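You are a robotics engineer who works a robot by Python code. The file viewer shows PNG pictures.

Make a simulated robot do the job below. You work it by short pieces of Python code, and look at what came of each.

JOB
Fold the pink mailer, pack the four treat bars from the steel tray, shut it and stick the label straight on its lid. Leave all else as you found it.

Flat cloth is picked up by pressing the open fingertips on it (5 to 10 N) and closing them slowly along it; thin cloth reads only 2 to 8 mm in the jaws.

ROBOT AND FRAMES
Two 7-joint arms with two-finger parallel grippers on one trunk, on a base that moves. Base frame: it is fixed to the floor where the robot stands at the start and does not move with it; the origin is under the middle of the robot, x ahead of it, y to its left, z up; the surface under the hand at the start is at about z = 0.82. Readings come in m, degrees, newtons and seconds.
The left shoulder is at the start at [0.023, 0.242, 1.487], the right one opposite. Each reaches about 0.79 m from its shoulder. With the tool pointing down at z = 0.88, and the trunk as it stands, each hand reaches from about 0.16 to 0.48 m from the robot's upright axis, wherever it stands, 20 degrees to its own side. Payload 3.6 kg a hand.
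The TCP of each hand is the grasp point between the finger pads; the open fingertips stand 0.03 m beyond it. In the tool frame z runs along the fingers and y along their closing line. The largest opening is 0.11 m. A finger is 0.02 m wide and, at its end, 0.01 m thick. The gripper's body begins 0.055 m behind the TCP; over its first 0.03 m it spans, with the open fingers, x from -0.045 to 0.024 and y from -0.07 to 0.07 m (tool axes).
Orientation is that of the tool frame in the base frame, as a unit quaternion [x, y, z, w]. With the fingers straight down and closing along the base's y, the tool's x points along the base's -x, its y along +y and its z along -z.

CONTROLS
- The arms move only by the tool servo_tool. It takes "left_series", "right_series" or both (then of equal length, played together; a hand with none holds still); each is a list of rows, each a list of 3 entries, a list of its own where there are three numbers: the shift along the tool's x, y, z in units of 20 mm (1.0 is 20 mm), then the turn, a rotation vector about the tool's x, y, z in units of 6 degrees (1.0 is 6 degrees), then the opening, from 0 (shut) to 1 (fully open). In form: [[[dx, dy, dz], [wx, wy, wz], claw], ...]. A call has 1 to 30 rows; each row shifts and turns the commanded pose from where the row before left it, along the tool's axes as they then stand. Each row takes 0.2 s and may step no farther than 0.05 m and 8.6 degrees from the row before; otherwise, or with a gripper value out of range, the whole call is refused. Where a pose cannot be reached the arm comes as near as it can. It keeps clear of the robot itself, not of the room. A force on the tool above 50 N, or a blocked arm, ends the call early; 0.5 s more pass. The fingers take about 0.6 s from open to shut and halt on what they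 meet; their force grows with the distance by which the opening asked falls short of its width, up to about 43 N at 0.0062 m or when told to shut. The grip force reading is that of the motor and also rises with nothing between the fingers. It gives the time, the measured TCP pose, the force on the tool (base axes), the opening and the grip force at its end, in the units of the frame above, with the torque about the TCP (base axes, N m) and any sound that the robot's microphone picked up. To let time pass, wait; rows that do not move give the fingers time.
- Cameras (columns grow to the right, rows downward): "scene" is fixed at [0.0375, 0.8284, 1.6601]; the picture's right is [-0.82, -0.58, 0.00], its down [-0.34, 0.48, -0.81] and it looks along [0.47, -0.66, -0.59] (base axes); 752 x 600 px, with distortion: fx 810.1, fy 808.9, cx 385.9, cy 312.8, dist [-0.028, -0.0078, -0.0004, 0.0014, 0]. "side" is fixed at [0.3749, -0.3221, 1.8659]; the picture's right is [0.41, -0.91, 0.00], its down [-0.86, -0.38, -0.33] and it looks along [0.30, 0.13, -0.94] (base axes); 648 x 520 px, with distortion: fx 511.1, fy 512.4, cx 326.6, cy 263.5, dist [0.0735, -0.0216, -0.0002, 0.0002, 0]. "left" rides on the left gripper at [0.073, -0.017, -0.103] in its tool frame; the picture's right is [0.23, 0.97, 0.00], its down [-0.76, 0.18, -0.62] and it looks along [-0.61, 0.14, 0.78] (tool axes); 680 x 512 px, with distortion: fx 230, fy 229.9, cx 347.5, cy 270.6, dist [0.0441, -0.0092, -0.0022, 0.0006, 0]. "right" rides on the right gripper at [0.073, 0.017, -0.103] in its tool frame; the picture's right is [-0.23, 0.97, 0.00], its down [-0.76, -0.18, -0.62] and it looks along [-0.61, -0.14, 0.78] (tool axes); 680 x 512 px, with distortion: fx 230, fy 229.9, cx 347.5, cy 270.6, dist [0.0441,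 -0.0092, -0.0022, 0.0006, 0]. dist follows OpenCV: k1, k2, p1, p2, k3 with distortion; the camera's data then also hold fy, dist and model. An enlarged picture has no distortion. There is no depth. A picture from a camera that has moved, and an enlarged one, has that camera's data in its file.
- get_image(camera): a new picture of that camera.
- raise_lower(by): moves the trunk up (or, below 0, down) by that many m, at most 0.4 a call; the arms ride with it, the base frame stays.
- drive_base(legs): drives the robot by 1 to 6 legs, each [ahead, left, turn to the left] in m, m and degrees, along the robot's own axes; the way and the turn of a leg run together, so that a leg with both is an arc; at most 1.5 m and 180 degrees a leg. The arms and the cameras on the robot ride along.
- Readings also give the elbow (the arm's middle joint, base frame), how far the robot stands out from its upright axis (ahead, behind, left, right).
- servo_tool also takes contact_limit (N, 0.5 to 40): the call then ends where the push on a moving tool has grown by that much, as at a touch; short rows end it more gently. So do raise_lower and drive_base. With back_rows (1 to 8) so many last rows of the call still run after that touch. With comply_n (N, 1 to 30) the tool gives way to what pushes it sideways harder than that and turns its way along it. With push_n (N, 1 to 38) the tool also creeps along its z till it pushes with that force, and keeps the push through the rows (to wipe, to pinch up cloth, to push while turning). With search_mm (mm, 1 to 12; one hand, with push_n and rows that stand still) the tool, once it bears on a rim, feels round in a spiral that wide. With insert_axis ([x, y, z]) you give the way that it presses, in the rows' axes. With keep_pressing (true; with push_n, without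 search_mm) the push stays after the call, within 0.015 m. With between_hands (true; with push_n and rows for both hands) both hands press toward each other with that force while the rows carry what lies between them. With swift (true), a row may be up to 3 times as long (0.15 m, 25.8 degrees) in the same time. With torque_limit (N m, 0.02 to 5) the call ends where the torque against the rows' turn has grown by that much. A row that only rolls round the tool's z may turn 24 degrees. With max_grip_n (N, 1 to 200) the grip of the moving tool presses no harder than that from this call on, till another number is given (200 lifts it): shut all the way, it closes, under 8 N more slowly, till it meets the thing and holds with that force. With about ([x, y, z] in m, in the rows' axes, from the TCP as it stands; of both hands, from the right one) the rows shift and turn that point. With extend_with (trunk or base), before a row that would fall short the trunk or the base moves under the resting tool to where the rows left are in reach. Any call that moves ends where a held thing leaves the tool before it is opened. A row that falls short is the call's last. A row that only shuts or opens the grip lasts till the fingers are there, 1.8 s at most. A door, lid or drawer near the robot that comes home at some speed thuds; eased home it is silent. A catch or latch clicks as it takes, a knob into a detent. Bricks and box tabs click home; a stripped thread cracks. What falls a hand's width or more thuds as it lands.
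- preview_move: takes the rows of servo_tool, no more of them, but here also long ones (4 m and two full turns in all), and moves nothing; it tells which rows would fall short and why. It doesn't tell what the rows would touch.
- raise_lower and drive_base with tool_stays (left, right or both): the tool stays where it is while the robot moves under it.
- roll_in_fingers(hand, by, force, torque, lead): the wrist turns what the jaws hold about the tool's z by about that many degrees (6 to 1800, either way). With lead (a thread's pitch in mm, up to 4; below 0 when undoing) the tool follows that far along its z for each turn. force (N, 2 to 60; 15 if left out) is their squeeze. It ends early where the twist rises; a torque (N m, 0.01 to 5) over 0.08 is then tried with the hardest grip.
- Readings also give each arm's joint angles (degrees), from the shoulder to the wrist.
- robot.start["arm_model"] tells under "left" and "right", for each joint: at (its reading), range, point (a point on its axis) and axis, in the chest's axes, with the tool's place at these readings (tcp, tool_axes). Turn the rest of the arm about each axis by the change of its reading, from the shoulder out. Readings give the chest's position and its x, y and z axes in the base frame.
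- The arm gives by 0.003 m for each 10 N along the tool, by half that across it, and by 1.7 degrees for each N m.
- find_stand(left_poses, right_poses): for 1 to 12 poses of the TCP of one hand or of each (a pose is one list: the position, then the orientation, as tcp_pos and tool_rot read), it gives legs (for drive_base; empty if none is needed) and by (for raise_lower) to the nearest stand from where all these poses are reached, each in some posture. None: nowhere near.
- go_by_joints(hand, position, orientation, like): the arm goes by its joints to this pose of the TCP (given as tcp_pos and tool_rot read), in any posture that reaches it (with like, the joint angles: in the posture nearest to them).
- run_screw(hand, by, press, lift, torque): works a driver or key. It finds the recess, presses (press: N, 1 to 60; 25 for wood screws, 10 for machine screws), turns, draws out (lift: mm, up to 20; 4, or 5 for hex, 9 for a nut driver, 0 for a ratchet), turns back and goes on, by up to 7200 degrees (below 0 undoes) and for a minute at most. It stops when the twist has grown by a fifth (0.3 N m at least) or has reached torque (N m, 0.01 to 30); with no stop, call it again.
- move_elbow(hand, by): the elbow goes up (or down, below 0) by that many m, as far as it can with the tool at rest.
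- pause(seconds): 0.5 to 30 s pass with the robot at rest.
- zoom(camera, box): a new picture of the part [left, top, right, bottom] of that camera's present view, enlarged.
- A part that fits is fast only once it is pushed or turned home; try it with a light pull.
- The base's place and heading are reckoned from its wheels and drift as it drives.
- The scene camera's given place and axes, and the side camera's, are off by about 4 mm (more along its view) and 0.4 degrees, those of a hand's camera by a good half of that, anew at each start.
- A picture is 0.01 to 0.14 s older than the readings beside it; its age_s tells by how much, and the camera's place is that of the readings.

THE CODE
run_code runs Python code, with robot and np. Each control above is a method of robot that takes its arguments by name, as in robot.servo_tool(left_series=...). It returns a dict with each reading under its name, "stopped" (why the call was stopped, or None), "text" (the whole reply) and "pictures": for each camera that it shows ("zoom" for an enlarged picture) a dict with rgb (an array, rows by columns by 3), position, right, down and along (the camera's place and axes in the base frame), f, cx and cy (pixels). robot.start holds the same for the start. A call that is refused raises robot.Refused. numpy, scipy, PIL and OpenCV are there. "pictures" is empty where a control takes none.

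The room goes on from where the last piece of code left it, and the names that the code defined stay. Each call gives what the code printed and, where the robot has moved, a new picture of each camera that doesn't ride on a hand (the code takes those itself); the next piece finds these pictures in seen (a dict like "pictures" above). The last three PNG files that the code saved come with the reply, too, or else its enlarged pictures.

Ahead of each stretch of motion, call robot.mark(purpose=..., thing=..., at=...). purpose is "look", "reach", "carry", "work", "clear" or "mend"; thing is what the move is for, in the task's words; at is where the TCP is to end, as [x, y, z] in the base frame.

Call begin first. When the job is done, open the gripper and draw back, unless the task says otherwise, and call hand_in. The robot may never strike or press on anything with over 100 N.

Request:
begin()

```text
The code runs in /workdir/runs/start0.
t: 0.0
left_tcp_pos: [0.375, 0.1688, 1.0122]
left_tool_rot: [0.0, 1.0, 0.001, -0.001]
left_force: [0.1, -0.3, -0.7]
left_ft_torque: [0.02, 0.05, 0.01]
left_gripper_width: 0.11
left_finger_force: 0.1
left_joint angles: [7.4, -5.1, -7.9, 91.9, 38.9, -123.7, 50.8]
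left_elbow: [0.0903, 0.2085, 1.1857]
right_tcp_pos: [0.3927, -0.1234, 0.9748]
right_tool_rot: [0.0, 1.0, 0.0, -0.001]
right_force: [0.3, 0.6, -0.2]
right_ft_torque: [0.0, 0.02, -0.01]
right_gripper_width: 0.1101
right_finger_force: 0.0
right_joint angles: [62.4, 21.0, -111.5, 77.3, -130.7, 65.2, -129.1]
right_elbow: [0.2824, -0.3282, 1.3387]
trunk travel left (down, up): [-0.601, 0.163]
robot x, y, heading: [-0.0014, -0.0012, -0.1]
stands out: [0.452, 0.27, 0.3, 0.404]
chest position: [0.0029, -0.0001, 1.4879]
chest axes: [[1.0, 0.0, -0.0073], [0.0, 1.0, 0.0], [0.0073, 0.0, 1.0]]
at 0 s; pictures: scene, side
```

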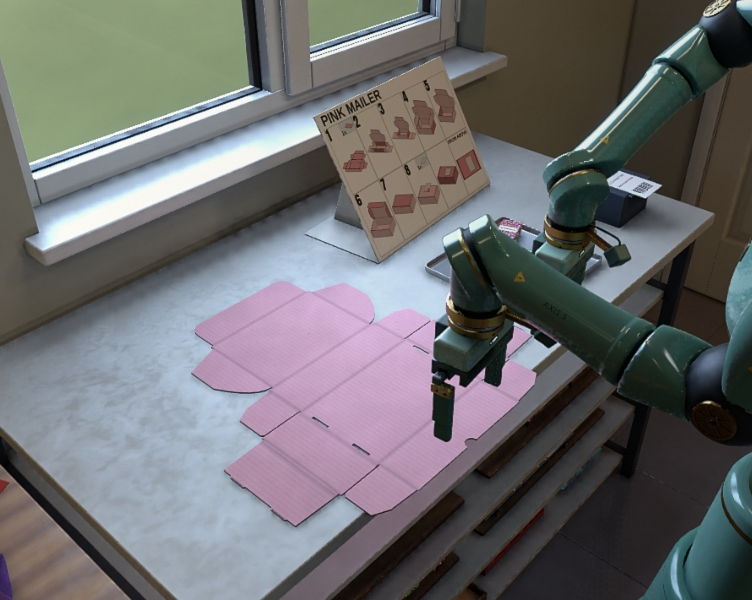

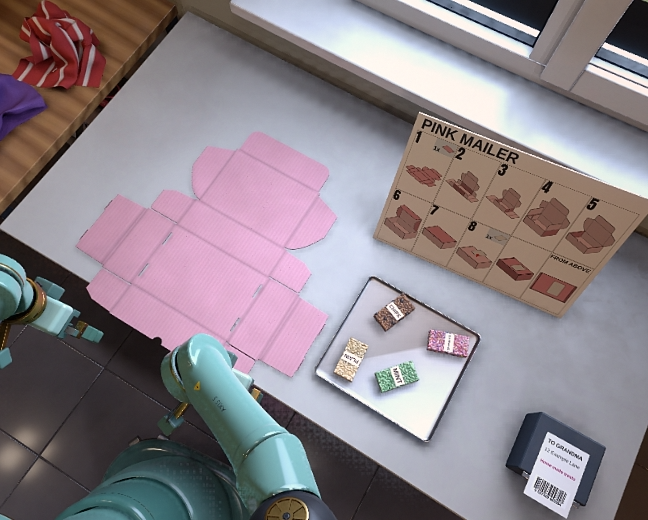

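```python
print(robot.start.keys())
print(robot.start['arm_model'])
import PIL.Image as I
def z(cam, box, name):
    r=robot.zoom(camera=cam, box=box)
    p=r['pictures']['zoom']
    I.fromarray(p['rgb']).save(name)
    print(p['rgb'].shape, {k:v for k,v in p.items() if k!='rgb'})
    return p
a=z('side',[370,105,648,325],'a.png')
b=z('scene',[305,50,505,270],'b.png')
c=z('side',[65,115,350,395],'c.png')
```

```text
dict_keys(['stopped', 'text', 't', 'left_tcp_pos', 'left_tool_rot', 'left_force', 'left_ft_torque', 'left_gripper_width', 'left_finger_force', 'left_joint angles', 'left_elbow', 'right_tcp_pos', 'right_tool_rot', 'right_force', 'right_ft_torque', 'right_gripper_width', 'right_finger_force', 'right_joint angles', 'right_elbow', 'trunk travel left (down, up)', 'robot x, y, heading', 'stands out', 'chest position', 'chest axes', 'pictures', 'arm_model'])
{'left': {'at': [7.44, -5.14, -7.85, 91.87, 38.92, -123.69, 50.82], 'range': [[-66.0, 170.0], [-23.0, 147.0], [-147.0, 147.0], [2.0, 144.0], [-164.0, 164.0], [-164.0, 164.0], [-172.0, 172.0]], 'point': [[0.0195, 0.1737, 0.0003], [0.0195, 0.2417, 0.0002], [0.0316, 0.2334, -0.0922], [0.0884, 0.2098, -0.3038], [0.1831, 0.1948, -0.3165], [0.3742, 0.1688, -0.2826], [0.3746, 0.1688, -0.3376]], 'axis': [[0.0, -1.0, 0.0], [0.9915, 0.0, 0.1298], [-0.1293, 0.0896, 0.9875], [-0.147, -0.9866, 0.0703], [-0.9759, 0.133, -0.1729], [-0.6748, -0.5471, 0.4953], [-0.0073, 0.0, 1.0]], 'slides': [False, False, False, False, False, False, False], 'tcp': [0.3756, 0.1688, -0.4726], 'tool_axes': [[-1.0, -0.0001, -0.0073], [-0.0001, 1.0, 0.0], [0.0073, 0.0, -1.0]]}, 'right': {'at': [62.42, 21.02, -111.52, 77.32, -130.67, 65.21, -129.09], 'range': [[-66.0, 170.0], [-23.0, 147.0], [-147.0, 147.0], [2.0, 144.0], [-164.0, 164.0], [-164.0, 164.0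], [-172.0, 172.0]], 'point': [[0.0195, -0.1736, 0.0003], [0.0195, -0.2417, 0.0003], [0.0969, -0.2752, -0.0402], [0.2813, -0.3283, -0.1485], [0.3322, -0.2732, -0.2095], [0.3918, -0.1227, -0.3198], [0.3922, -0.1227, -0.3748]], 'axis': [[0.0, -1.0, 0.0], [-0.4626, 0.0, -0.8865], [0.8276, -0.3587, -0.4319], [0.547, 0.3425, 0.7638], [0.3046, 0.7685, -0.5627], [-0.6685, 0.5461, -0.5049], [0.0068, -0.0004, -1.0]], 'slides': [False, False, False, False, False, False, False], 'tcp': [0.3931, -0.1228, -0.5097], 'tool_axes': [[-1.0, 0.0003, -0.0068], [0.0003, 1.0, -0.0004], [0.0068, -0.0004, -1.0]]}}
(520, 648, 3) {'position': array([ 0.3749, -0.3221,  1.8659]), 'right': array([ 0.4057, -0.914 ,  0.    ]), 'down': array([-0.8631, -0.3831, -0.3291]), 'along': array([ 0.3008,  0.1335, -0.9443]), 'f': 1217.1, 'cx': -100.5, 'cy': 373.6, 'age_s': 0.07}
(599, 752, 3) {'position': array([0.0375, 0.8284, 1.6601]), 'right': array([-0.8176, -0.5759,  0.    ]), 'down': array([-0.3384,  0.4804, -0.8091]), 'along': array([ 0.4659, -0.6615, -0.5877]), 'f': 2193.8, 'cx': 324.4, 'cy': 715.0, 'age_s': 0.112}
(520, 648, 3) {'position': array([ 0.3749, -0.3221,  1.8659]), 'right': array([ 0.4057, -0.914 ,  0.    ]), 'down': array([-0.8631, -0.3831, -0.3291]), 'along': array([ 0.3008,  0.1335, -0.9443]), 'f': 956.3, 'cx': 542.7, 'cy': 275.4, 'age_s': 0.07}
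at 0 s; pictures: a.png, b.png, c.png
```

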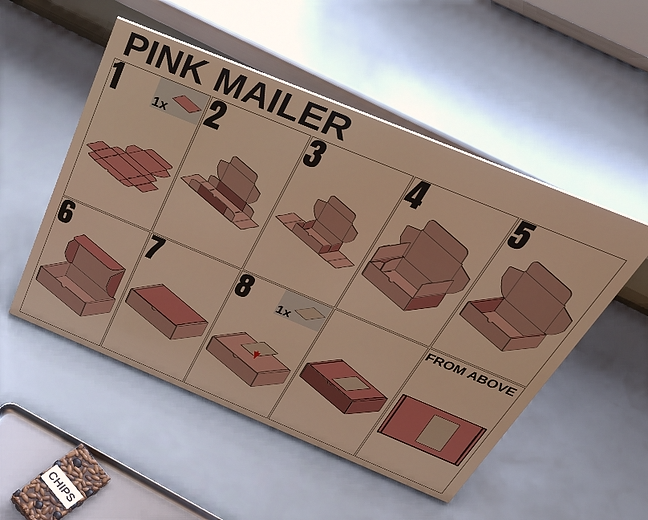

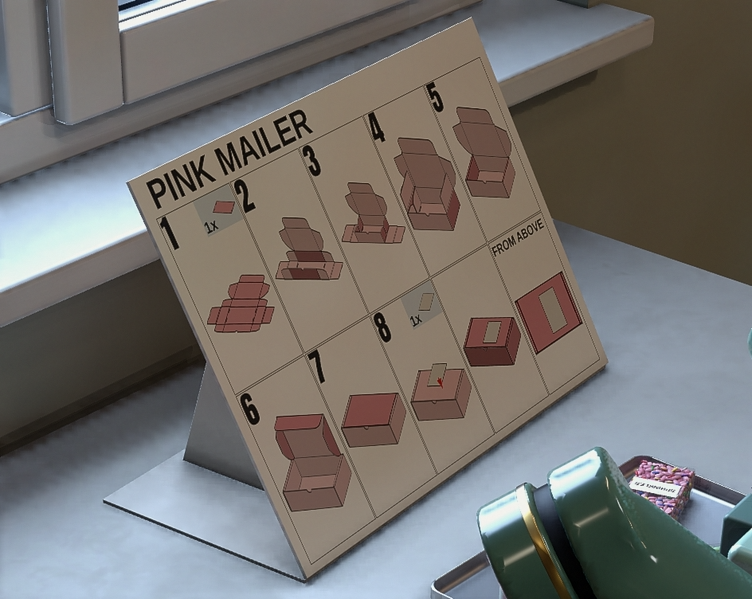

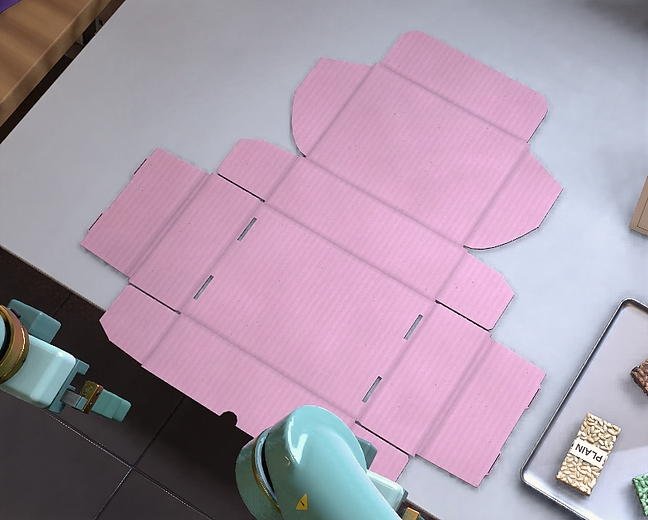

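```python
a=z('side',[400,140,490,215],'a.png')
b=z('side',[475,165,565,245],'b.png')
c=z('side',[535,190,635,270],'c.png')
```

```text
(520, 648, 3) {'position': array([ 0.3749, -0.3221,  1.8659]), 'right': array([ 0.4057, -0.914 ,  0.    ]), 'down': array([-0.8631, -0.3831, -0.3291]), 'along': array([ 0.3008,  0.1335, -0.9443]), 'f': 3563.4, 'cx': -495.4, 'cy': 853.9, 'age_s': 0.07}
(520, 648, 3) {'position': array([ 0.3749, -0.3221,  1.8659]), 'right': array([ 0.4057, -0.914 ,  0.    ]), 'down': array([-0.8631, -0.3831, -0.3291]), 'along': array([ 0.3008,  0.1335, -0.9443]), 'f': 3350.4, 'cx': -928.2, 'cy': 638.6, 'age_s': 0.07}
(520, 648, 3) {'position': array([ 0.3749, -0.3221,  1.8659]), 'right': array([ 0.4057, -0.914 ,  0.    ]), 'down': array([-0.8631, -0.3831, -0.3291]), 'along': array([ 0.3008,  0.1335, -0.9443]), 'f': 3371.0, 'cx': -1348.2, 'cy': 477.2, 'age_s': 0.07}
at 0 s; pictures: a.png, b.png, c.png
```

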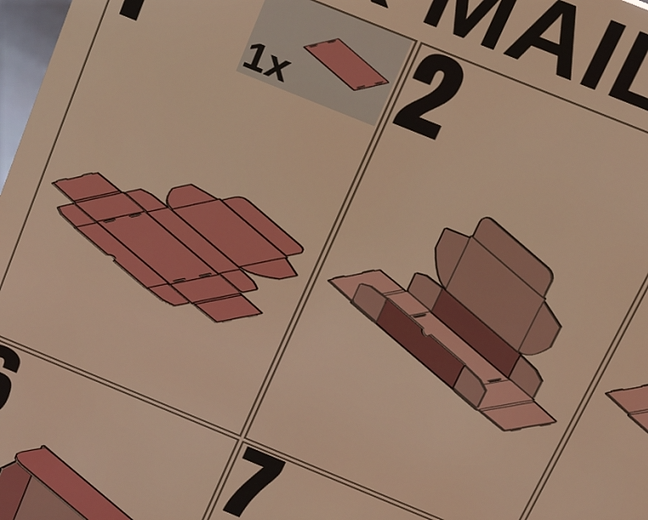

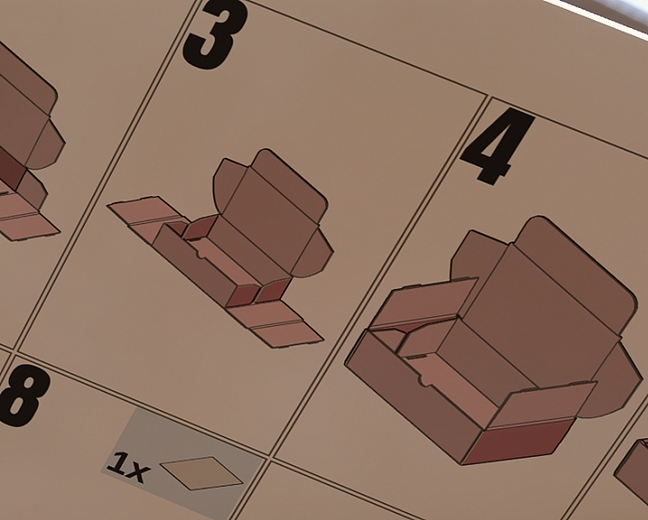

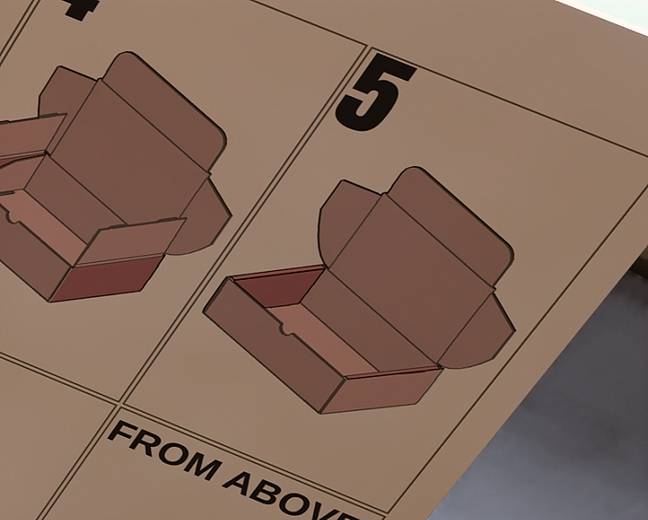

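```python
a=z('side',[375,190,465,265],'a.png')
b=z('side',[450,220,595,315],'b.png')
c=z('side',[490,400,620,520],'c.png')
```

```text
(520, 648, 3) {'position': array([ 0.3749, -0.3221,  1.8659]), 'right': array([ 0.4057, -0.914 ,  0.    ]), 'down': array([-0.8631, -0.3831, -0.3291]), 'along': array([ 0.3008,  0.1335, -0.9443]), 'f': 3555.8, 'cx': -322.9, 'cy': 509.0, 'age_s': 0.07}
(520, 648, 3) {'position': array([ 0.3749, -0.3221,  1.8659]), 'right': array([ 0.4057, -0.914 ,  0.    ]), 'down': array([-0.8631, -0.3831, -0.3291]), 'along': array([ 0.3008,  0.1335, -0.9443]), 'f': 2353.6, 'cx': -565.7, 'cy': 241.6, 'age_s': 0.07}
(520, 648, 3) {'position': array([ 0.3749, -0.3221,  1.8659]), 'right': array([ 0.4057, -0.914 ,  0.    ]), 'down': array([-0.8631, -0.3831, -0.3291]), 'along': array([ 0.3008,  0.1335, -0.9443]), 'f': 2261.9, 'cx': -663.0, 'cy': -588.0, 'age_s': 0.07}
at 0 s; pictures: a.png, b.png, c.png
```

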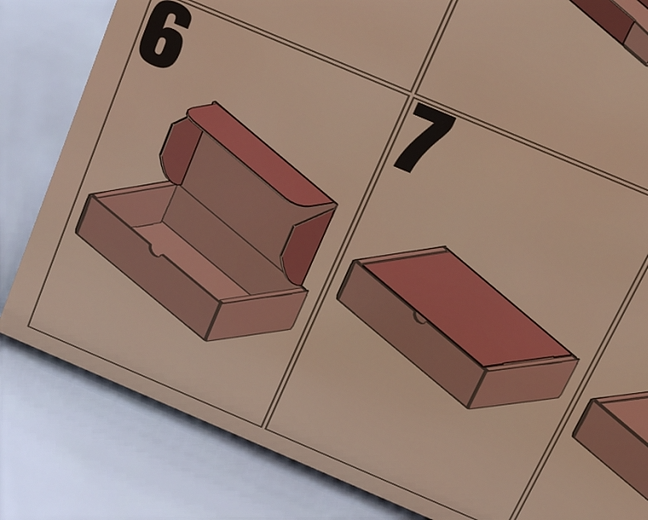

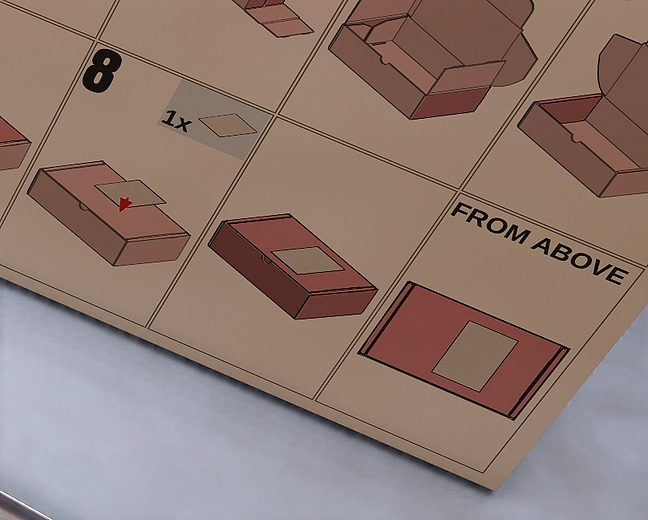

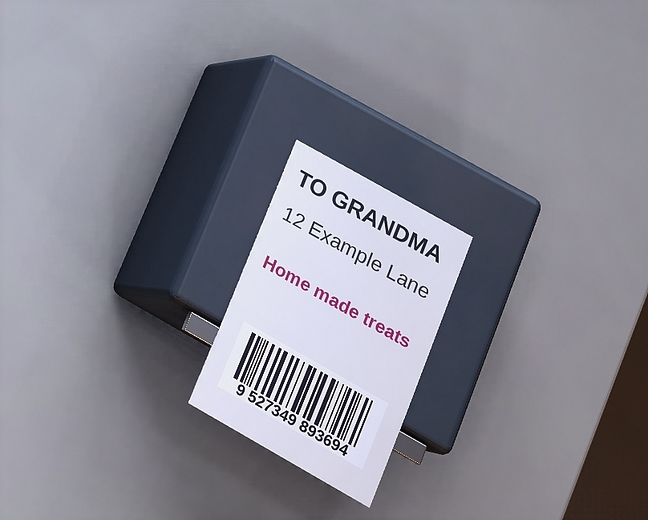

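```python
import cv2
from scipy.spatial.transform import Rotation as Rot
def grab(cam,name=None):
    r=robot.get_image(camera=cam); p=r['pictures'][cam]
    if name: I.fromarray(p['rgb']).save(name)
    return p
L=grab('left','a.png'); R=grab('right','b.png')
print({k:v for k,v in L.items() if k!='rgb'})
S=grab('side'); C=grab('scene')
print({k:v for k,v in S.items() if k!='rgb'})
c=z('scene',[180,260,550,540],'c.png')
```

```text
{'position': array([0.3029, 0.1511, 1.1151]), 'right': array([-2.269e-01,  9.739e-01, -1.000e-04]), 'down': array([0.7608, 0.1774, 0.6242]), 'along': array([ 0.6079,  0.1416, -0.7813]), 'f': 230.0, 'cx': 347.5, 'cy': 270.6, 'fy': 229.9, 'dist': array([ 0.0441, -0.0092, -0.0022,  0.0006,  0.    ]), 'model': 'radial', 'age_s': 0.02}
{'position': array([ 0.3749, -0.3221,  1.8659]), 'right': array([ 0.4057, -0.914 ,  0.    ]), 'down': array([-0.8631, -0.3831, -0.3291]), 'along': array([ 0.3008,  0.1335, -0.9443]), 'f': 511.1, 'cx': 326.6, 'cy': 263.5, 'fy': 512.4, 'dist': array([ 0.0735, -0.0216, -0.0002,  0.0002,  0.    ]), 'model': 'radial', 'age_s': 0.07}
(599, 752, 3) {'position': array([0.0375, 0.8284, 1.6601]), 'right': array([-0.8176, -0.5759,  0.    ]), 'down': array([-0.3384,  0.4804, -0.8091]), 'along': array([ 0.4659, -0.6615, -0.5877]), 'f': 1639.3, 'cx': 419.1, 'cy': 121.6, 'age_s': 0.112}
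at 0 s; pictures: a.png, b.png, c.png
```

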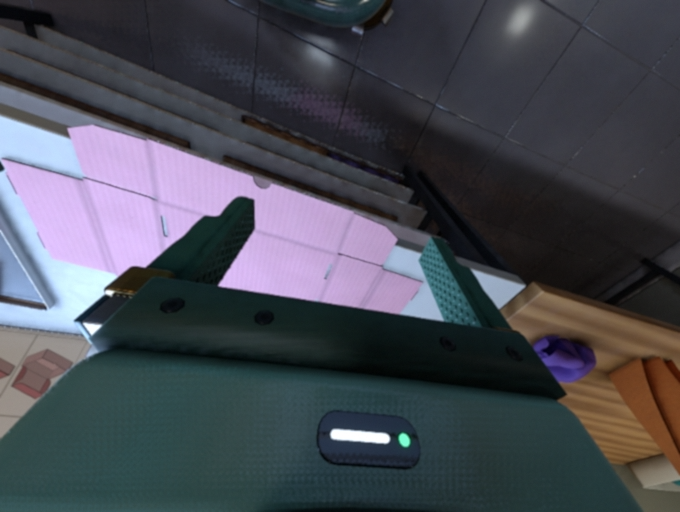

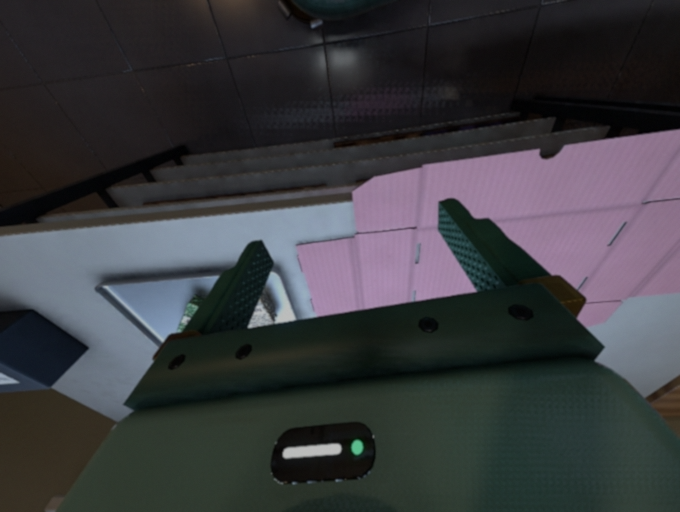

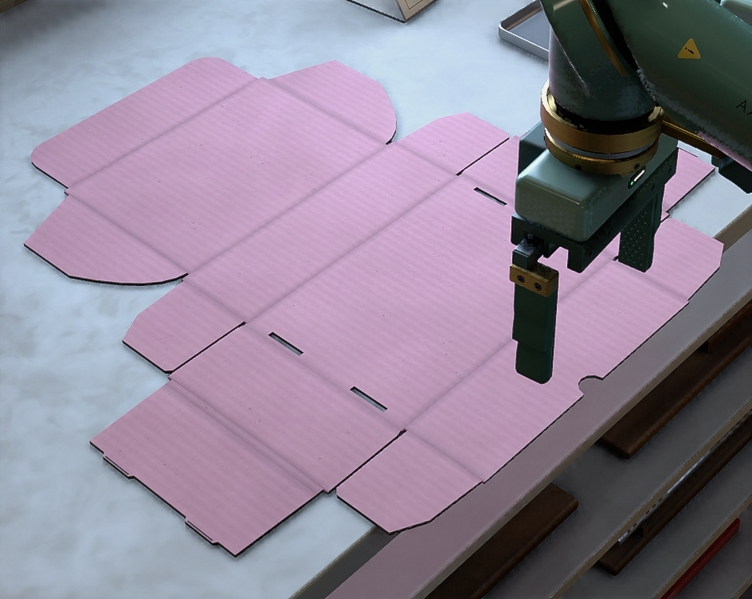

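```python
def proj(p,P):
    P=np.asarray(P,float); d=P-p['position']
    x=d@p['right']; y=d@p['down']; w=d@p['along']
    x=x/w; y=y/w
    if 'dist' in p:
        k1,k2,p1,p2,k3=p['dist']; r2=x*x+y*y
        s=1+k1*r2+k2*r2*r2+k3*r2**3
        x,y=x*s+2*p1*x*y+p2*(r2+2*x*x), y*s+p1*(r2+2*y*y)+2*p2*x*y
    return np.stack([p['f']*x+p['cx'],p.get('fy',p['f'])*y+p['cy']],-1)
def ray(p,uv):
    u,v=uv
    K=np.array([[p['f'],0,p['cx']],[0,p.get('fy',p['f']),p['cy']],[0,0,1.]])
    if 'dist' in p:
        x,y=cv2.undistortPoints(np.array([[[u,v]]],float),K,np.array(p['dist'],float))[0,0]
    else: x,y=(u-p['cx'])/p['f'],(v-p['cy'])/p['f']
    d=x*p['right']+y*p['down']+p['along']
    return np.array(p['position']),d/np.linalg.norm(d)
def onz(p,uv,z):
    o,d=ray(p,uv); return o+d*(z-o[2])/d[2]
def tri(*pairs):
    A=np.zeros((3,3));b=np.zeros(3);rs=[]
    for p,uv in pairs:
        o,d=ray(p,uv); M=np.eye(3)-np.outer(d,d); A+=M;b+=M@o; rs.append((o,d))
    X=np.linalg.solve(A,b)
    return X,[float(np.linalg.norm(np.cross(X-o,d))) for o,d in rs]
def ortho(p,xr,yr,zz,res=0.0006,grid=0.05,name=None):
    xs=np.arange(xr[1],xr[0],-res); ys=np.arange(yr[1],yr[0],-res)
    X,Y=np.meshgrid(xs,ys,indexing='ij')
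    uv=proj(p,np.stack([X,Y,np.full_like(X,zz)],-1)).astype(np.float32)
    im=cv2.remap(p['rgb'],uv[...,0],uv[...,1],cv2.INTER_CUBIC)
    im=np.ascontiguousarray(im)
    if grid:
        for gx in np.arange(np.ceil(xr[0]/grid),xr[1]/grid)*grid:
            r=int(round((xr[1]-gx)/res)); cv2.line(im,(0,r),(12,r),(255,255,0),1); cv2.putText(im,'%.2f'%gx,(14,r+4),0,0.4,(255,255,0),1)
            for gy in np.arange(np.ceil(yr[0]/grid),yr[1]/grid)*grid:
                cc=int(round((yr[1]-gy)/res)); cv2.drawMarker(im,(cc,r),(0,90,255),cv2.MARKER_CROSS,5,1)
        for gy in np.arange(np.ceil(yr[0]/grid),yr[1]/grid)*grid:
            cc=int(round((yr[1]-gy)/res)); cv2.line(im,(cc,0),(cc,12),(255,255,0),1); cv2.putText(im,'%.2f'%gy,(cc-15,24),0,0.4,(255,255,0),1)
    if name: I.fromarray(im).save(name)
    return im
cs=robot.zoom(camera='side',box=[65,115,350,395])['pictures']['zoom']
cc=c
ortho(cs,(0.35,0.95),(-0.2,0.45),0.822,name='a.png')
ortho(cc,(0.35,0.95),(-0.2,0.45),0.822,name='b.png')
ortho(S,(0.25,1.1),(-0.9,0.6),0.822,res=0.0013,grid=0.1,name='c.png');
```

```text
at 0 s; pictures: a.png, b.png, c.png
```

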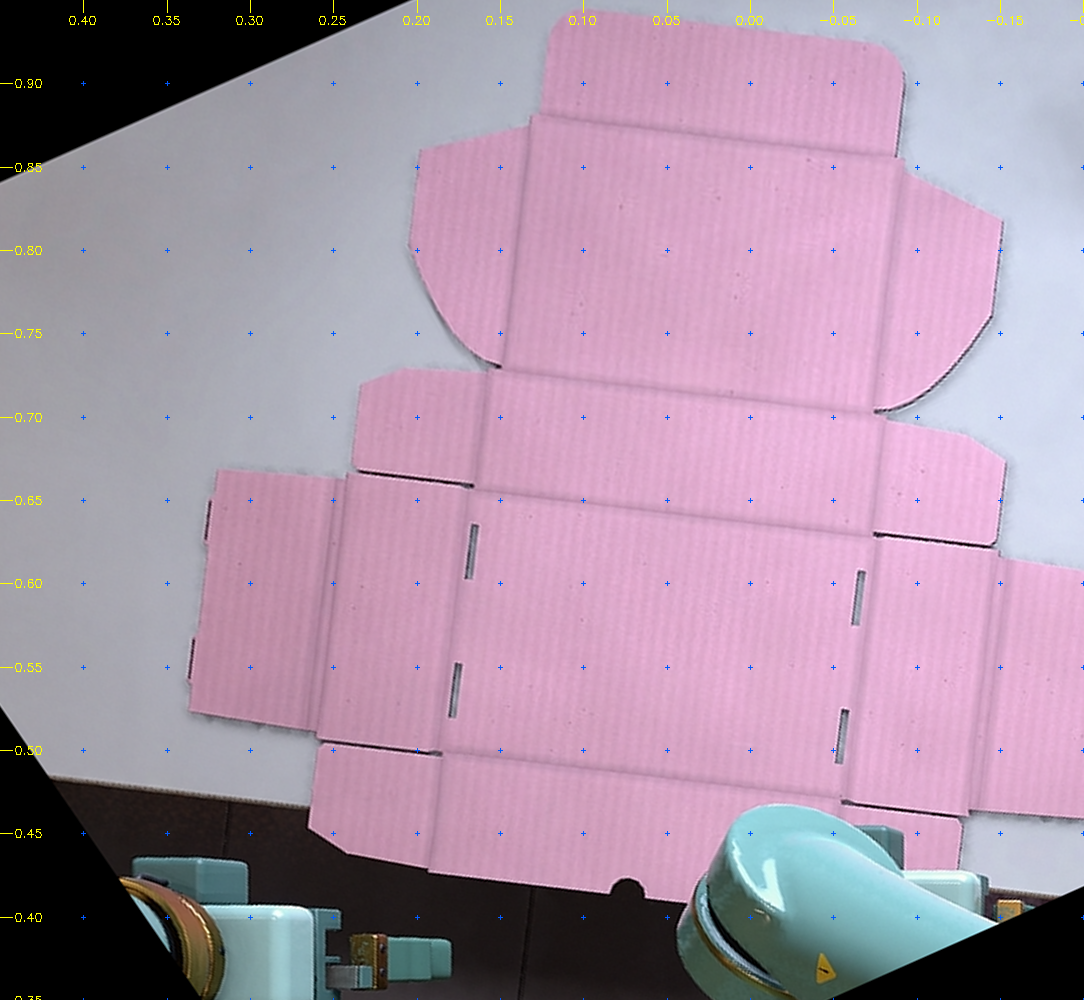

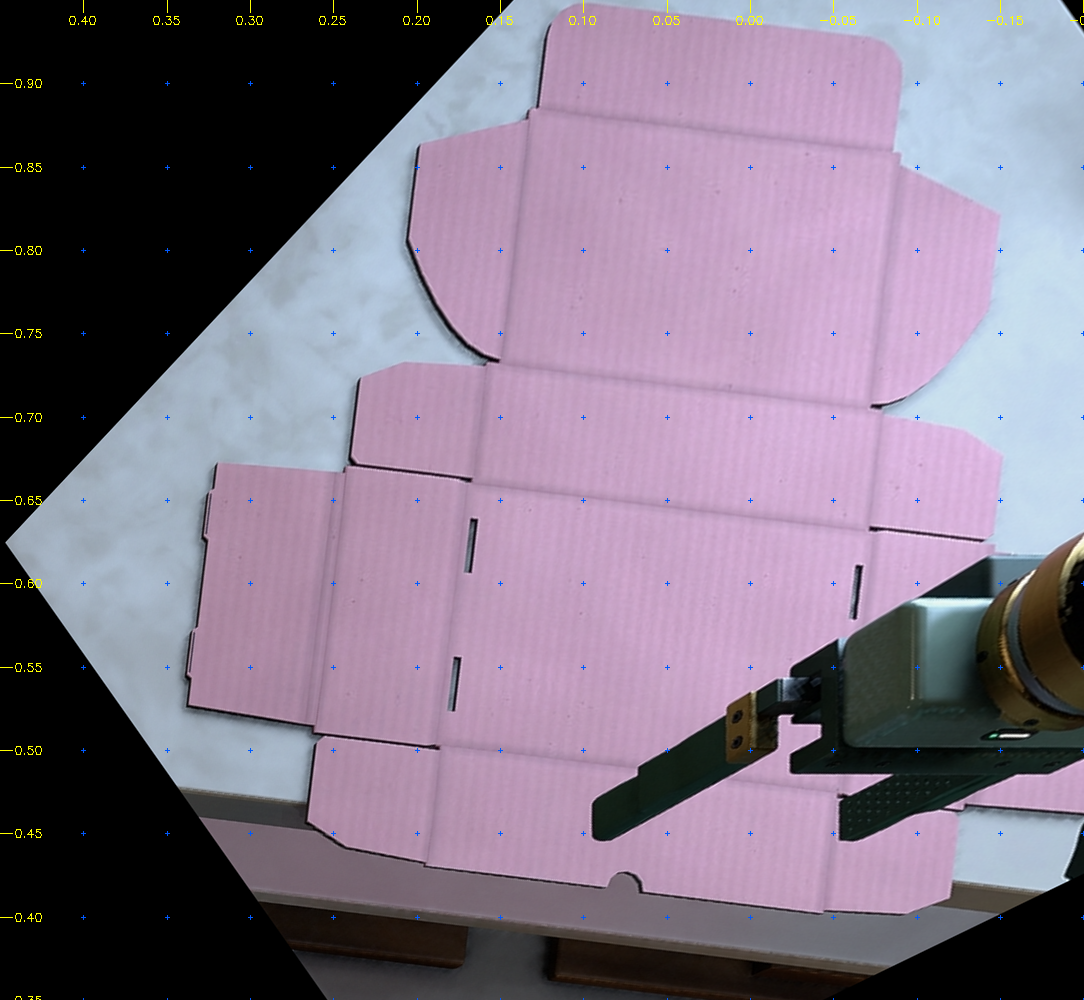

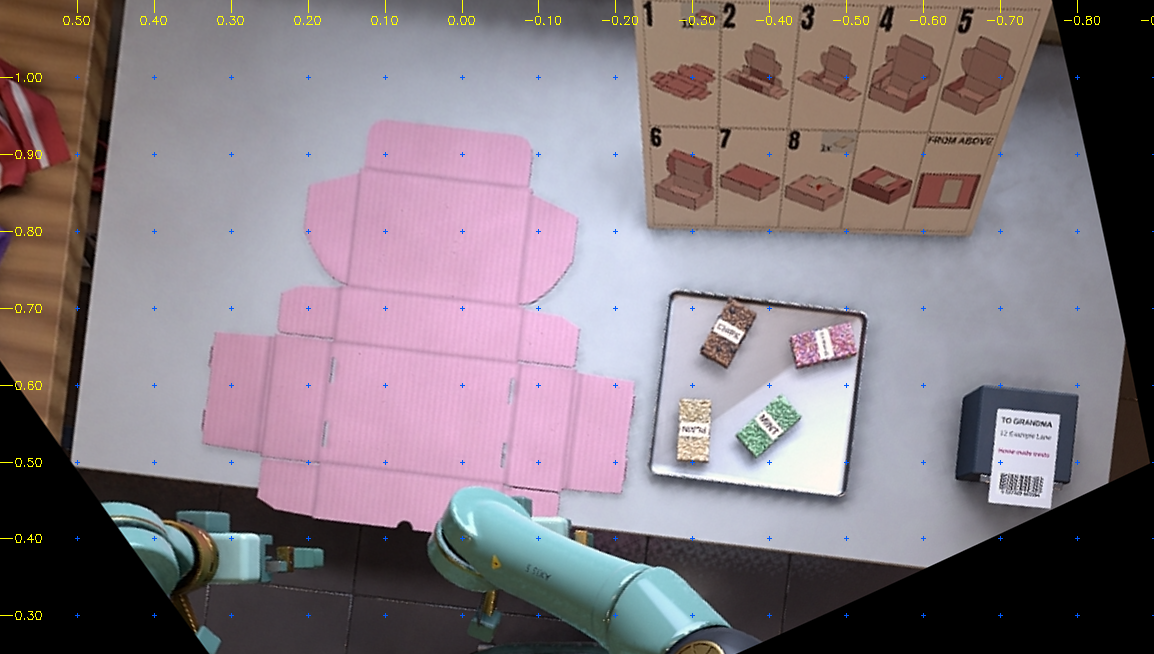

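```python
import time
a=z('scene',[215,435,340,535],'a.png')
b=z('scene',[300,405,425,520],'b.png')
c=z('scene',[185,335,310,435],'c.png')
```

```text
(599, 752, 3) {'position': array([0.0375, 0.8284, 1.6601]), 'right': array([-0.8176, -0.5759,  0.    ]), 'down': array([-0.3384,  0.4804, -0.8091]), 'along': array([ 0.4659, -0.6615, -0.5877]), 'f': 4807.1, 'cx': 1021.9, 'cy': -727.3, 'age_s': 0.112}
(599, 752, 3) {'position': array([0.0375, 0.8284, 1.6601]), 'right': array([-0.8176, -0.5759,  0.    ]), 'down': array([-0.3384,  0.4804, -0.8091]), 'along': array([ 0.4659, -0.6615, -0.5877]), 'f': 4194.8, 'cx': 497.8, 'cy': -478.5, 'age_s': 0.112}
(599, 752, 3) {'position': array([0.0375, 0.8284, 1.6601]), 'right': array([-0.8176, -0.5759,  0.    ]), 'down': array([-0.3384,  0.4804, -0.8091]), 'along': array([ 0.4659, -0.6615, -0.5877]), 'f': 4827.4, 'cx': 1203.1, 'cy': -132.8, 'age_s': 0.112}
at 0 s; pictures: a.png, b.png, c.png
```

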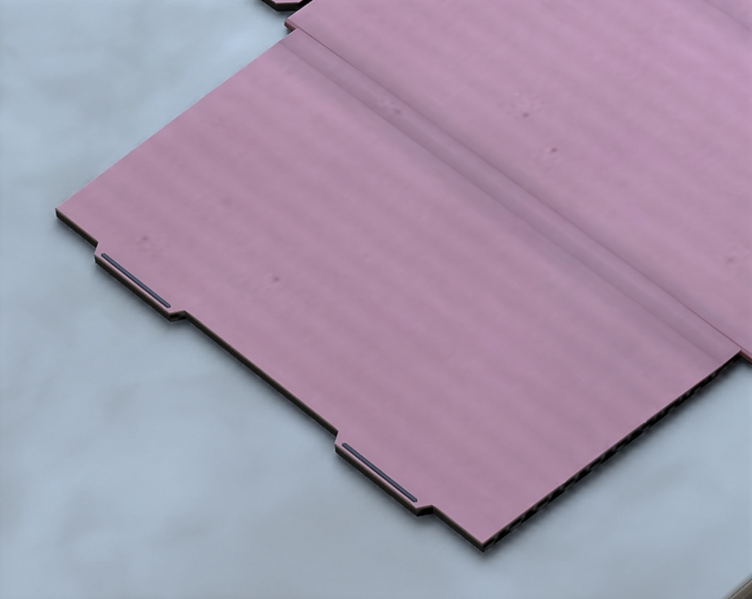

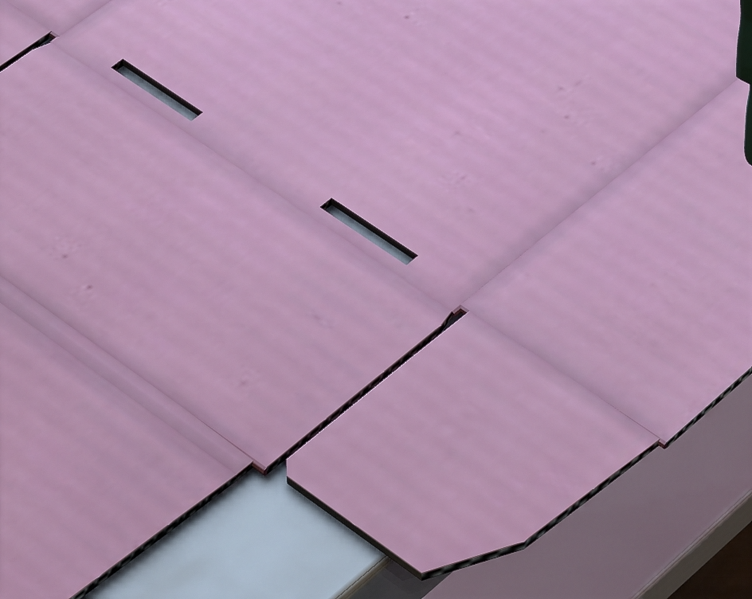

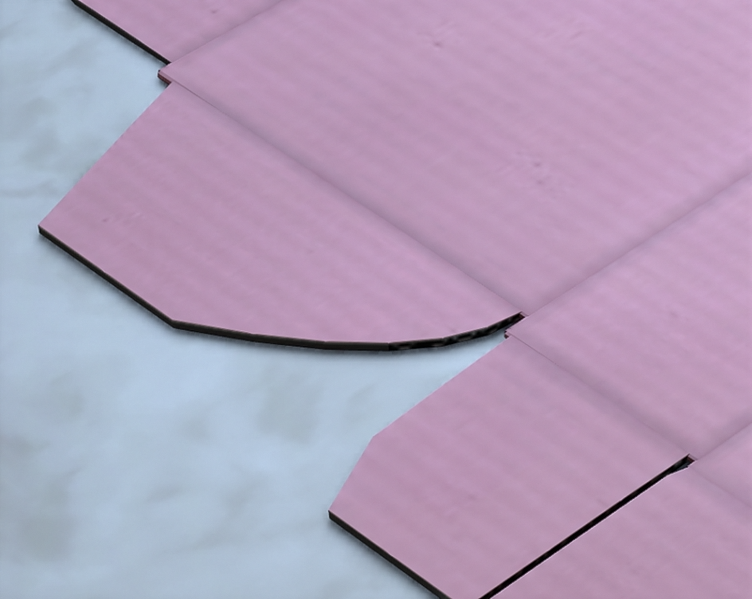

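```python
def Rz(a):
    a=np.radians(a); return np.array([[np.cos(a),-np.sin(a),0],[np.sin(a),np.cos(a),0],[0,0,1.]])
BX={'c':np.array([0.5635,0.0555,0.822]),'yaw':-6.6}
def B2W(p,bx=None):
    bx=bx or BX; return np.asarray(p,float)@Rz(bx['yaw']).T+bx['c']
def W2B(p,bx=None):
    bx=bx or BX; return (np.asarray(p,float)-bx['c'])@Rz(bx['yaw'])
def orthoB(p,xr,yr,zz=0,res=0.0004,grid=0.02,name=None,bx=None):
    xs=np.arange(xr[1],xr[0],-res); ys=np.arange(yr[1],yr[0],-res)
    X,Y=np.meshgrid(xs,ys,indexing='ij')
    uv=proj(p,B2W(np.stack([X,Y,np.full_like(X,zz)],-1),bx)).astype(np.float32)
    im=np.ascontiguousarray(cv2.remap(p['rgb'],uv[...,0],uv[...,1],cv2.INTER_CUBIC))
    if grid:
        for gx in np.arange(np.ceil(xr[0]/grid),xr[1]/grid)*grid:
            r=int(round((xr[1]-gx)/res)); cv2.putText(im,'%d'%round(gx*1000),(2,r+4),0,0.4,(255,255,0),1)
            for gy in np.arange(np.ceil(yr[0]/grid),yr[1]/grid)*grid:
                c_=int(round((yr[1]-gy)/res)); cv2.drawMarker(im,(c_,r),(0,90,255),cv2.MARKER_CROSS,5,1)
        for gy in np.arange(np.ceil(yr[0]/grid),yr[1]/grid)*grid:
            c_=int(round((yr[1]-gy)/res)); cv2.putText(im,'%d'%round(gy*1000),(c_-12,12),0,0.4,(255,255,0),1)
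    if name: I.fromarray(im).save(name)
    return im
def zm(cam,box): return robot.zoom(camera=cam,box=[int(round(b)) for b in box])['pictures']['zoom']
s1=zm('side',[70,175,230,345]); s2=zm('side',[175,120,345,270]); s3=zm('side',[190,230,340,385])
orthoB(s1,(-0.17,0.17),(-0.02,0.30),name='a.png',res=0.00033)
orthoB(s2,(0.12,0.40),(-0.20,0.20),name='b.png')
orthoB(s3,(-0.17,0.17),(-0.30,0.02),name='c.png',res=0.00033);
```

```text
at 0 s; pictures: a.png, b.png, c.png
```

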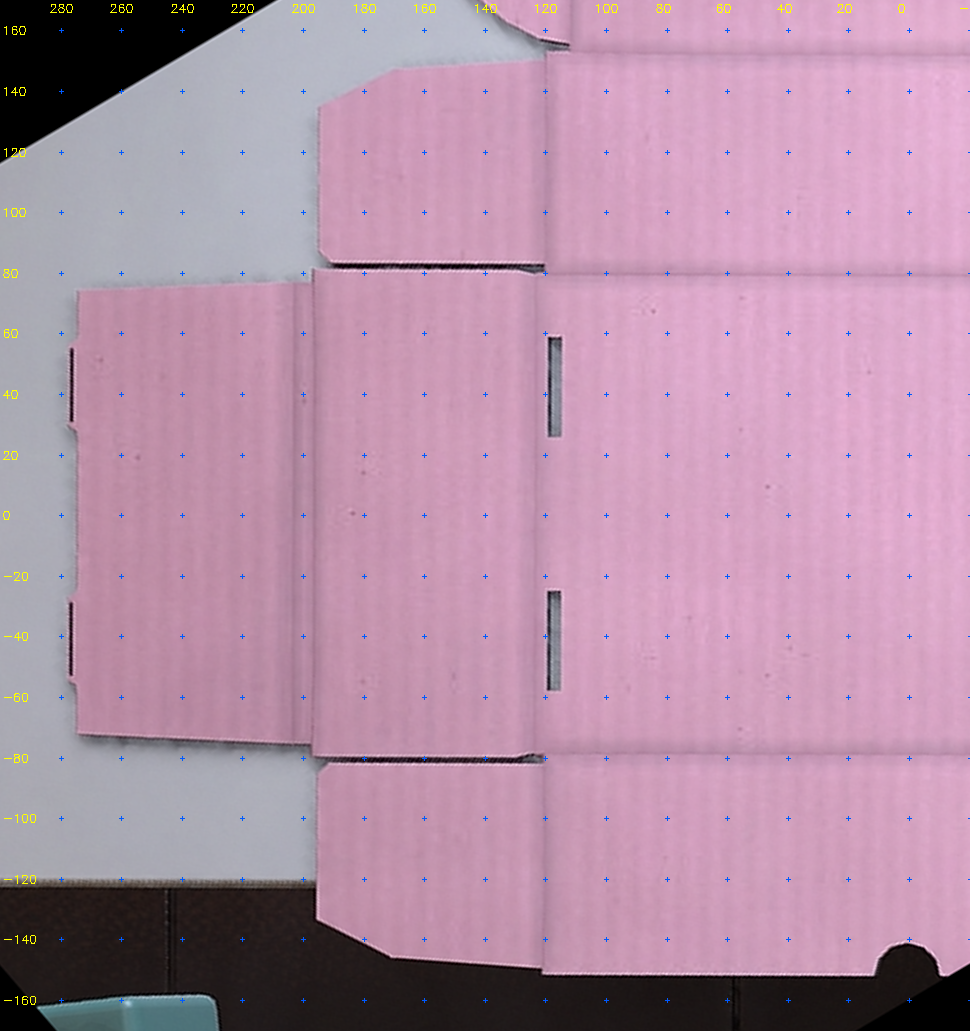

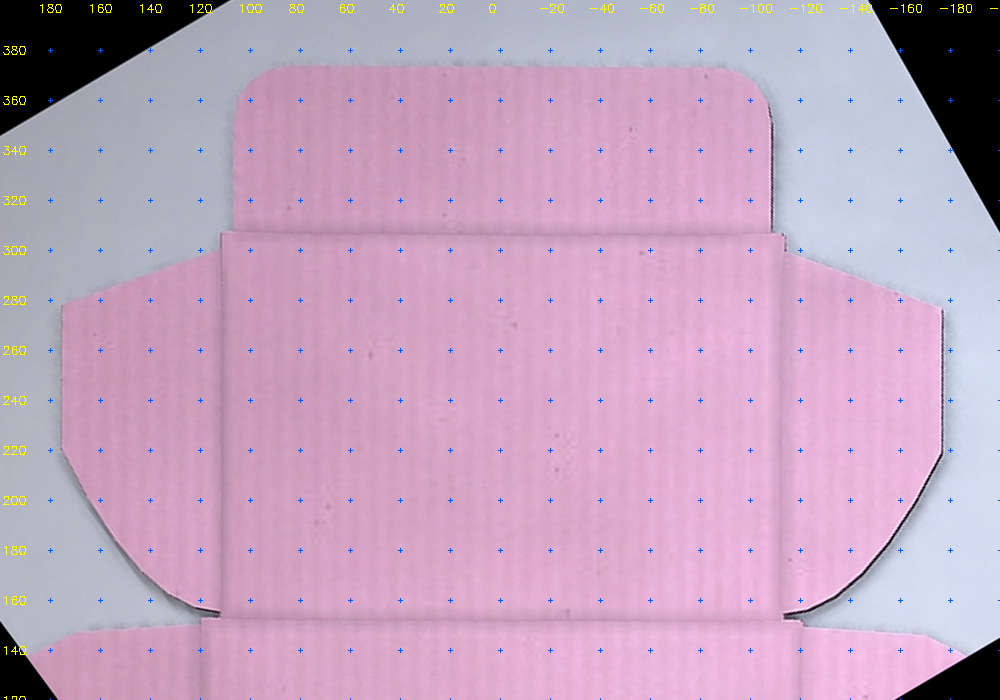

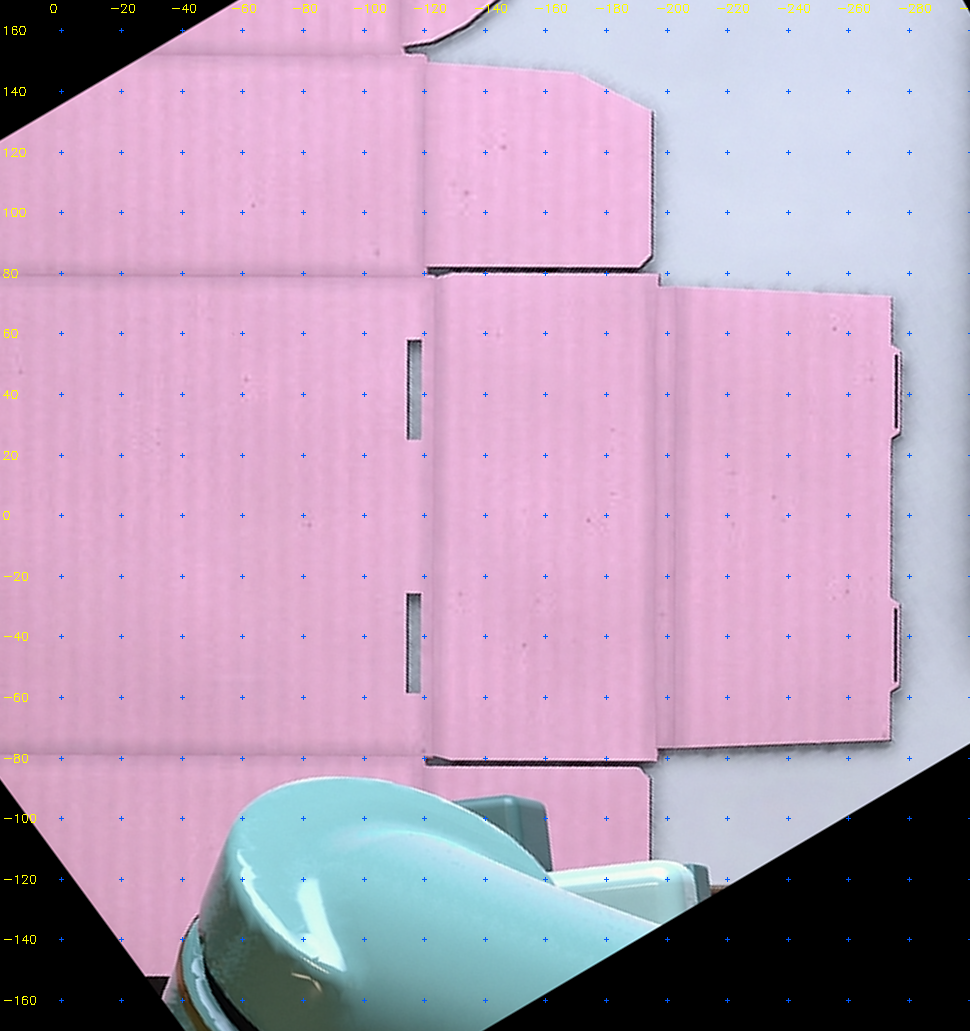

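```python
a=z('scene',[400,320,540,450],'a.png')
b=z('side',[0,270,120,380],'b.png')
c=z('scene',[510,190,660,310],'c.png')
```

```text
(599, 752, 3) {'position': array([0.0375, 0.8284, 1.6601]), 'right': array([-0.8176, -0.5759,  0.    ]), 'down': array([-0.3384,  0.4804, -0.8091]), 'along': array([ 0.4659, -0.6615, -0.5877]), 'f': 3720.8, 'cx': -10.5, 'cy': -33.2, 'age_s': 0.112}
(520, 648, 3) {'position': array([ 0.3749, -0.3221,  1.8659]), 'right': array([ 0.4057, -0.914 ,  0.    ]), 'down': array([-0.8631, -0.3831, -0.3291]), 'along': array([ 0.3008,  0.1335, -0.9443]), 'f': 2453.2, 'cx': 1557.4, 'cy': -30.6, 'age_s': 0.07}
(599, 752, 3) {'position': array([0.0375, 0.8284, 1.6601]), 'right': array([-0.8176, -0.5759,  0.    ]), 'down': array([-0.3384,  0.4804, -0.8091]), 'along': array([ 0.4659, -0.6615, -0.5877]), 'f': 4026.8, 'cx': -615.3, 'cy': 612.8, 'age_s': 0.112}
at 0 s; pictures: a.png, b.png, c.png
```

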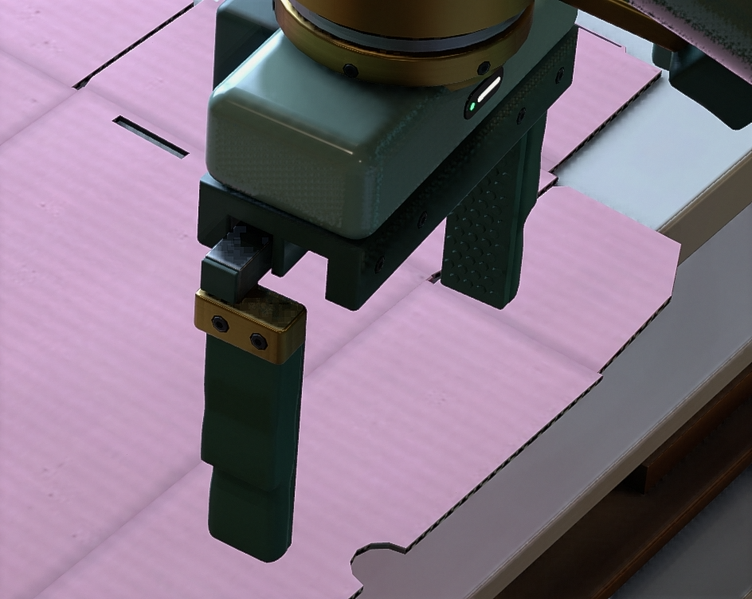

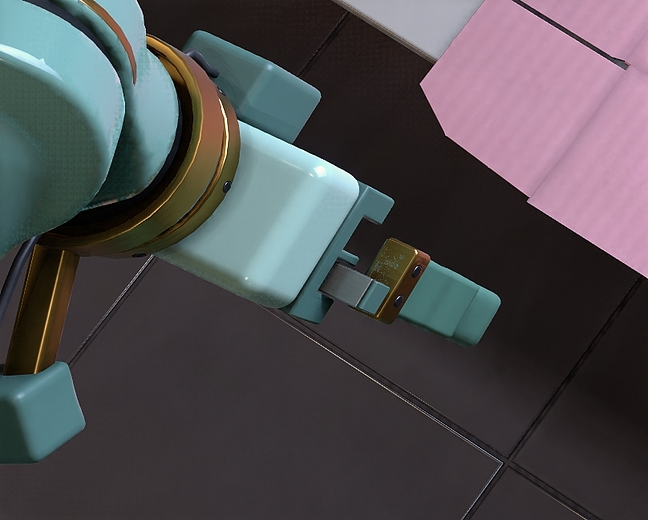

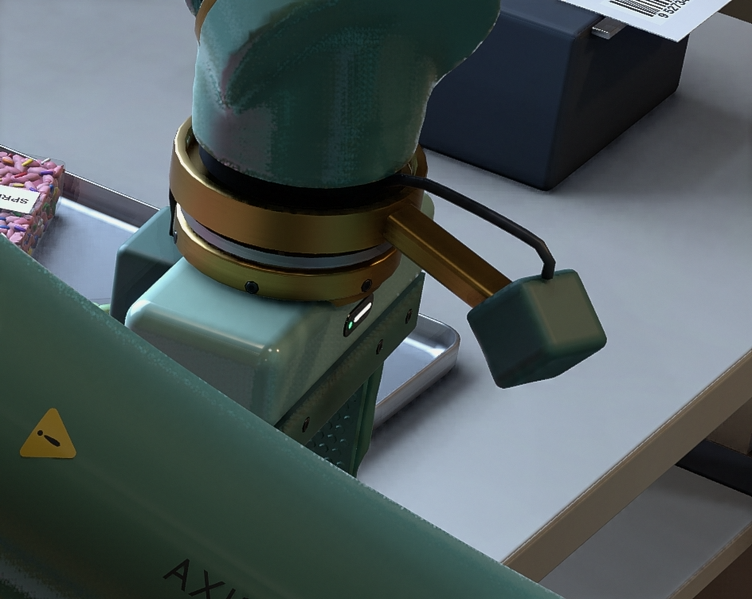

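```python
AM=robot.start['arm_model']
def rv(v): return Rot.from_rotvec(v).as_matrix()
def fk(hand,q,full=False):
    m=AM[hand]; Rr=np.eye(3); t=np.zeros(3); ax=[];pt=[]
    for i in range(7):
        a=np.array(m['axis'][i]); a/=np.linalg.norm(a); p=np.array(m['point'][i])
        ax.append(Rr@a); pt.append(Rr@p+t)
        Ri=rv(a*np.radians(q[i]-m['at'][i]))
        t=Rr@(p-Ri@p)+t; Rr=Rr@Ri
    P=Rr@np.array(m['tcp'])+t; T=Rr@np.array(m['tool_axes']).T
    return (P,T,np.array(ax),np.array(pt)) if full else (P,T)
def ik(hand,P,T,q0,chest,it=150,pull=None):
    cp,cR=chest; P=cR.T@(np.asarray(P)-cp); T=cR.T@T
    q=np.array(q0,float); lo,hi=np.array(AM[hand]['range']).T
    for k in range(it):
        p,t,ax,pt=fk(hand,q,True)
        e=np.r_[P-p,0.2*Rot.from_matrix(T@t.T).as_rotvec()]
        if np.linalg.norm(e)<2e-4: break
        J=np.vstack([np.cross(ax,p-pt).T,0.2*ax.T])
        act=np.ones(7)
        for _ in range(2):
            Jw=J*act
            dq=Jw.T@np.linalg.solve(Jw@Jw.T+1e-4*np.eye(6),e)
            bad=((q<=lo+3.01)&(dq<0))|((q>=hi-3.01)&(dq>0))
            if not bad.any(): break
            act[bad]=0
        dq=np.degrees(dq); s=min(1,15/max(1e-9,abs(dq).max()))
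        q=np.clip(q+s*dq,lo+3,hi-3)
    return q,np.linalg.norm(e)
def chest_of(r): return np.array(r['chest position']),np.array(r['chest axes']).T
st=robot.start
for h in ['left','right']:
    P,T,ax,pt=fk(h,AM[h]['at'],True); cp,cR=chest_of(st)
    print(h,cR@P+cp,st[h+'_tcp_pos'],np.linalg.norm(pt[3]-pt[1]),np.linalg.norm(pt[5]-pt[3]),np.linalg.norm(P-pt[5]))
    print(np.degrees(np.arccos([ax[i]@ax[i+1] for i in range(6)])))
def frame(zdir,xhint):
    z_=np.array(zdir,float); z_/=np.linalg.norm(z_); x=np.array(xhint,float); x=x-z_*(x@z_); x/=np.linalg.norm(x)
    return np.stack([x,np.cross(z_,x),z_],1)
def Q(T): return [float(v) for v in Rot.from_matrix(T).as_quat()]
def pose7(p,T,bx=None):
    bx=bx or BX; return [float(v) for v in B2W(p,bx)]+Q(Rz(bx['yaw'])@T)
s20,c20=np.sin(np.radians(20)),np.cos(np.radians(20))
for sx in (-1,1):
  rp=[pose7([-0.152,-0.06,0],frame([c20,s20,0],[0,sx,0])),pose7([-0.079,-0.06,0.073],frame([0,s20,-c20],[0,sx,0])),pose7([-0.04,-0.06,0.063],frame([-0.5,s20,-0.85],[0,sx,0]))]
  lp=[pose7([0.2,0.15,0.03],frame([0.2,-0.8,-0.55],[0,0,1])),pose7([0.0,0.1,0.05],frame([0,0,-1],[-1,0,0])),pose7([0.0,0.08,0.16],frame([0,0,-1],[-1,0,0])),pose7([0.09,0.17,0.06],frame([0,0,-1],[-1,0,0]))]
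  r=robot.find_stand(left_poses=lp,right_poses=rp); print(r)
```

```text
left [0.37505002 0.1687     1.01255812] [0.375, 0.1688, 1.0122] 0.3133381879056557 0.2895031606045087 0.19000515782472854
[90.         90.0013437  89.99833886 89.9951508  59.99035924 59.98585228]
right [ 0.39227919 -0.1229      0.97533037] [0.3927, -0.1234, 0.9748] 0.3133372623867133 0.289525991924732 0.18990447598727112
[90.         89.99819003 90.0024505  89.99786907 59.99017919 59.99247159]
{'stopped': None, 'text': 'legs: [[0.225, 0.15, 0.0], [0.0, 0.0, -15.0]]\nby: -0.3', 'legs': [[0.225, 0.15, 0.0], [0.0, 0.0, -15.0]], 'by': -0.3, 'pictures': {}}
{'stopped': None, 'text': 'legs: [[0.225, 0.15, 0.0], [0.0, 0.0, -15.0]]\nby: -0.3', 'legs': [[0.225, 0.15, 0.0], [0.0, 0.0, -15.0]], 'by': -0.3, 'pictures': {}}
at 0 s; pictures: scene, side
```

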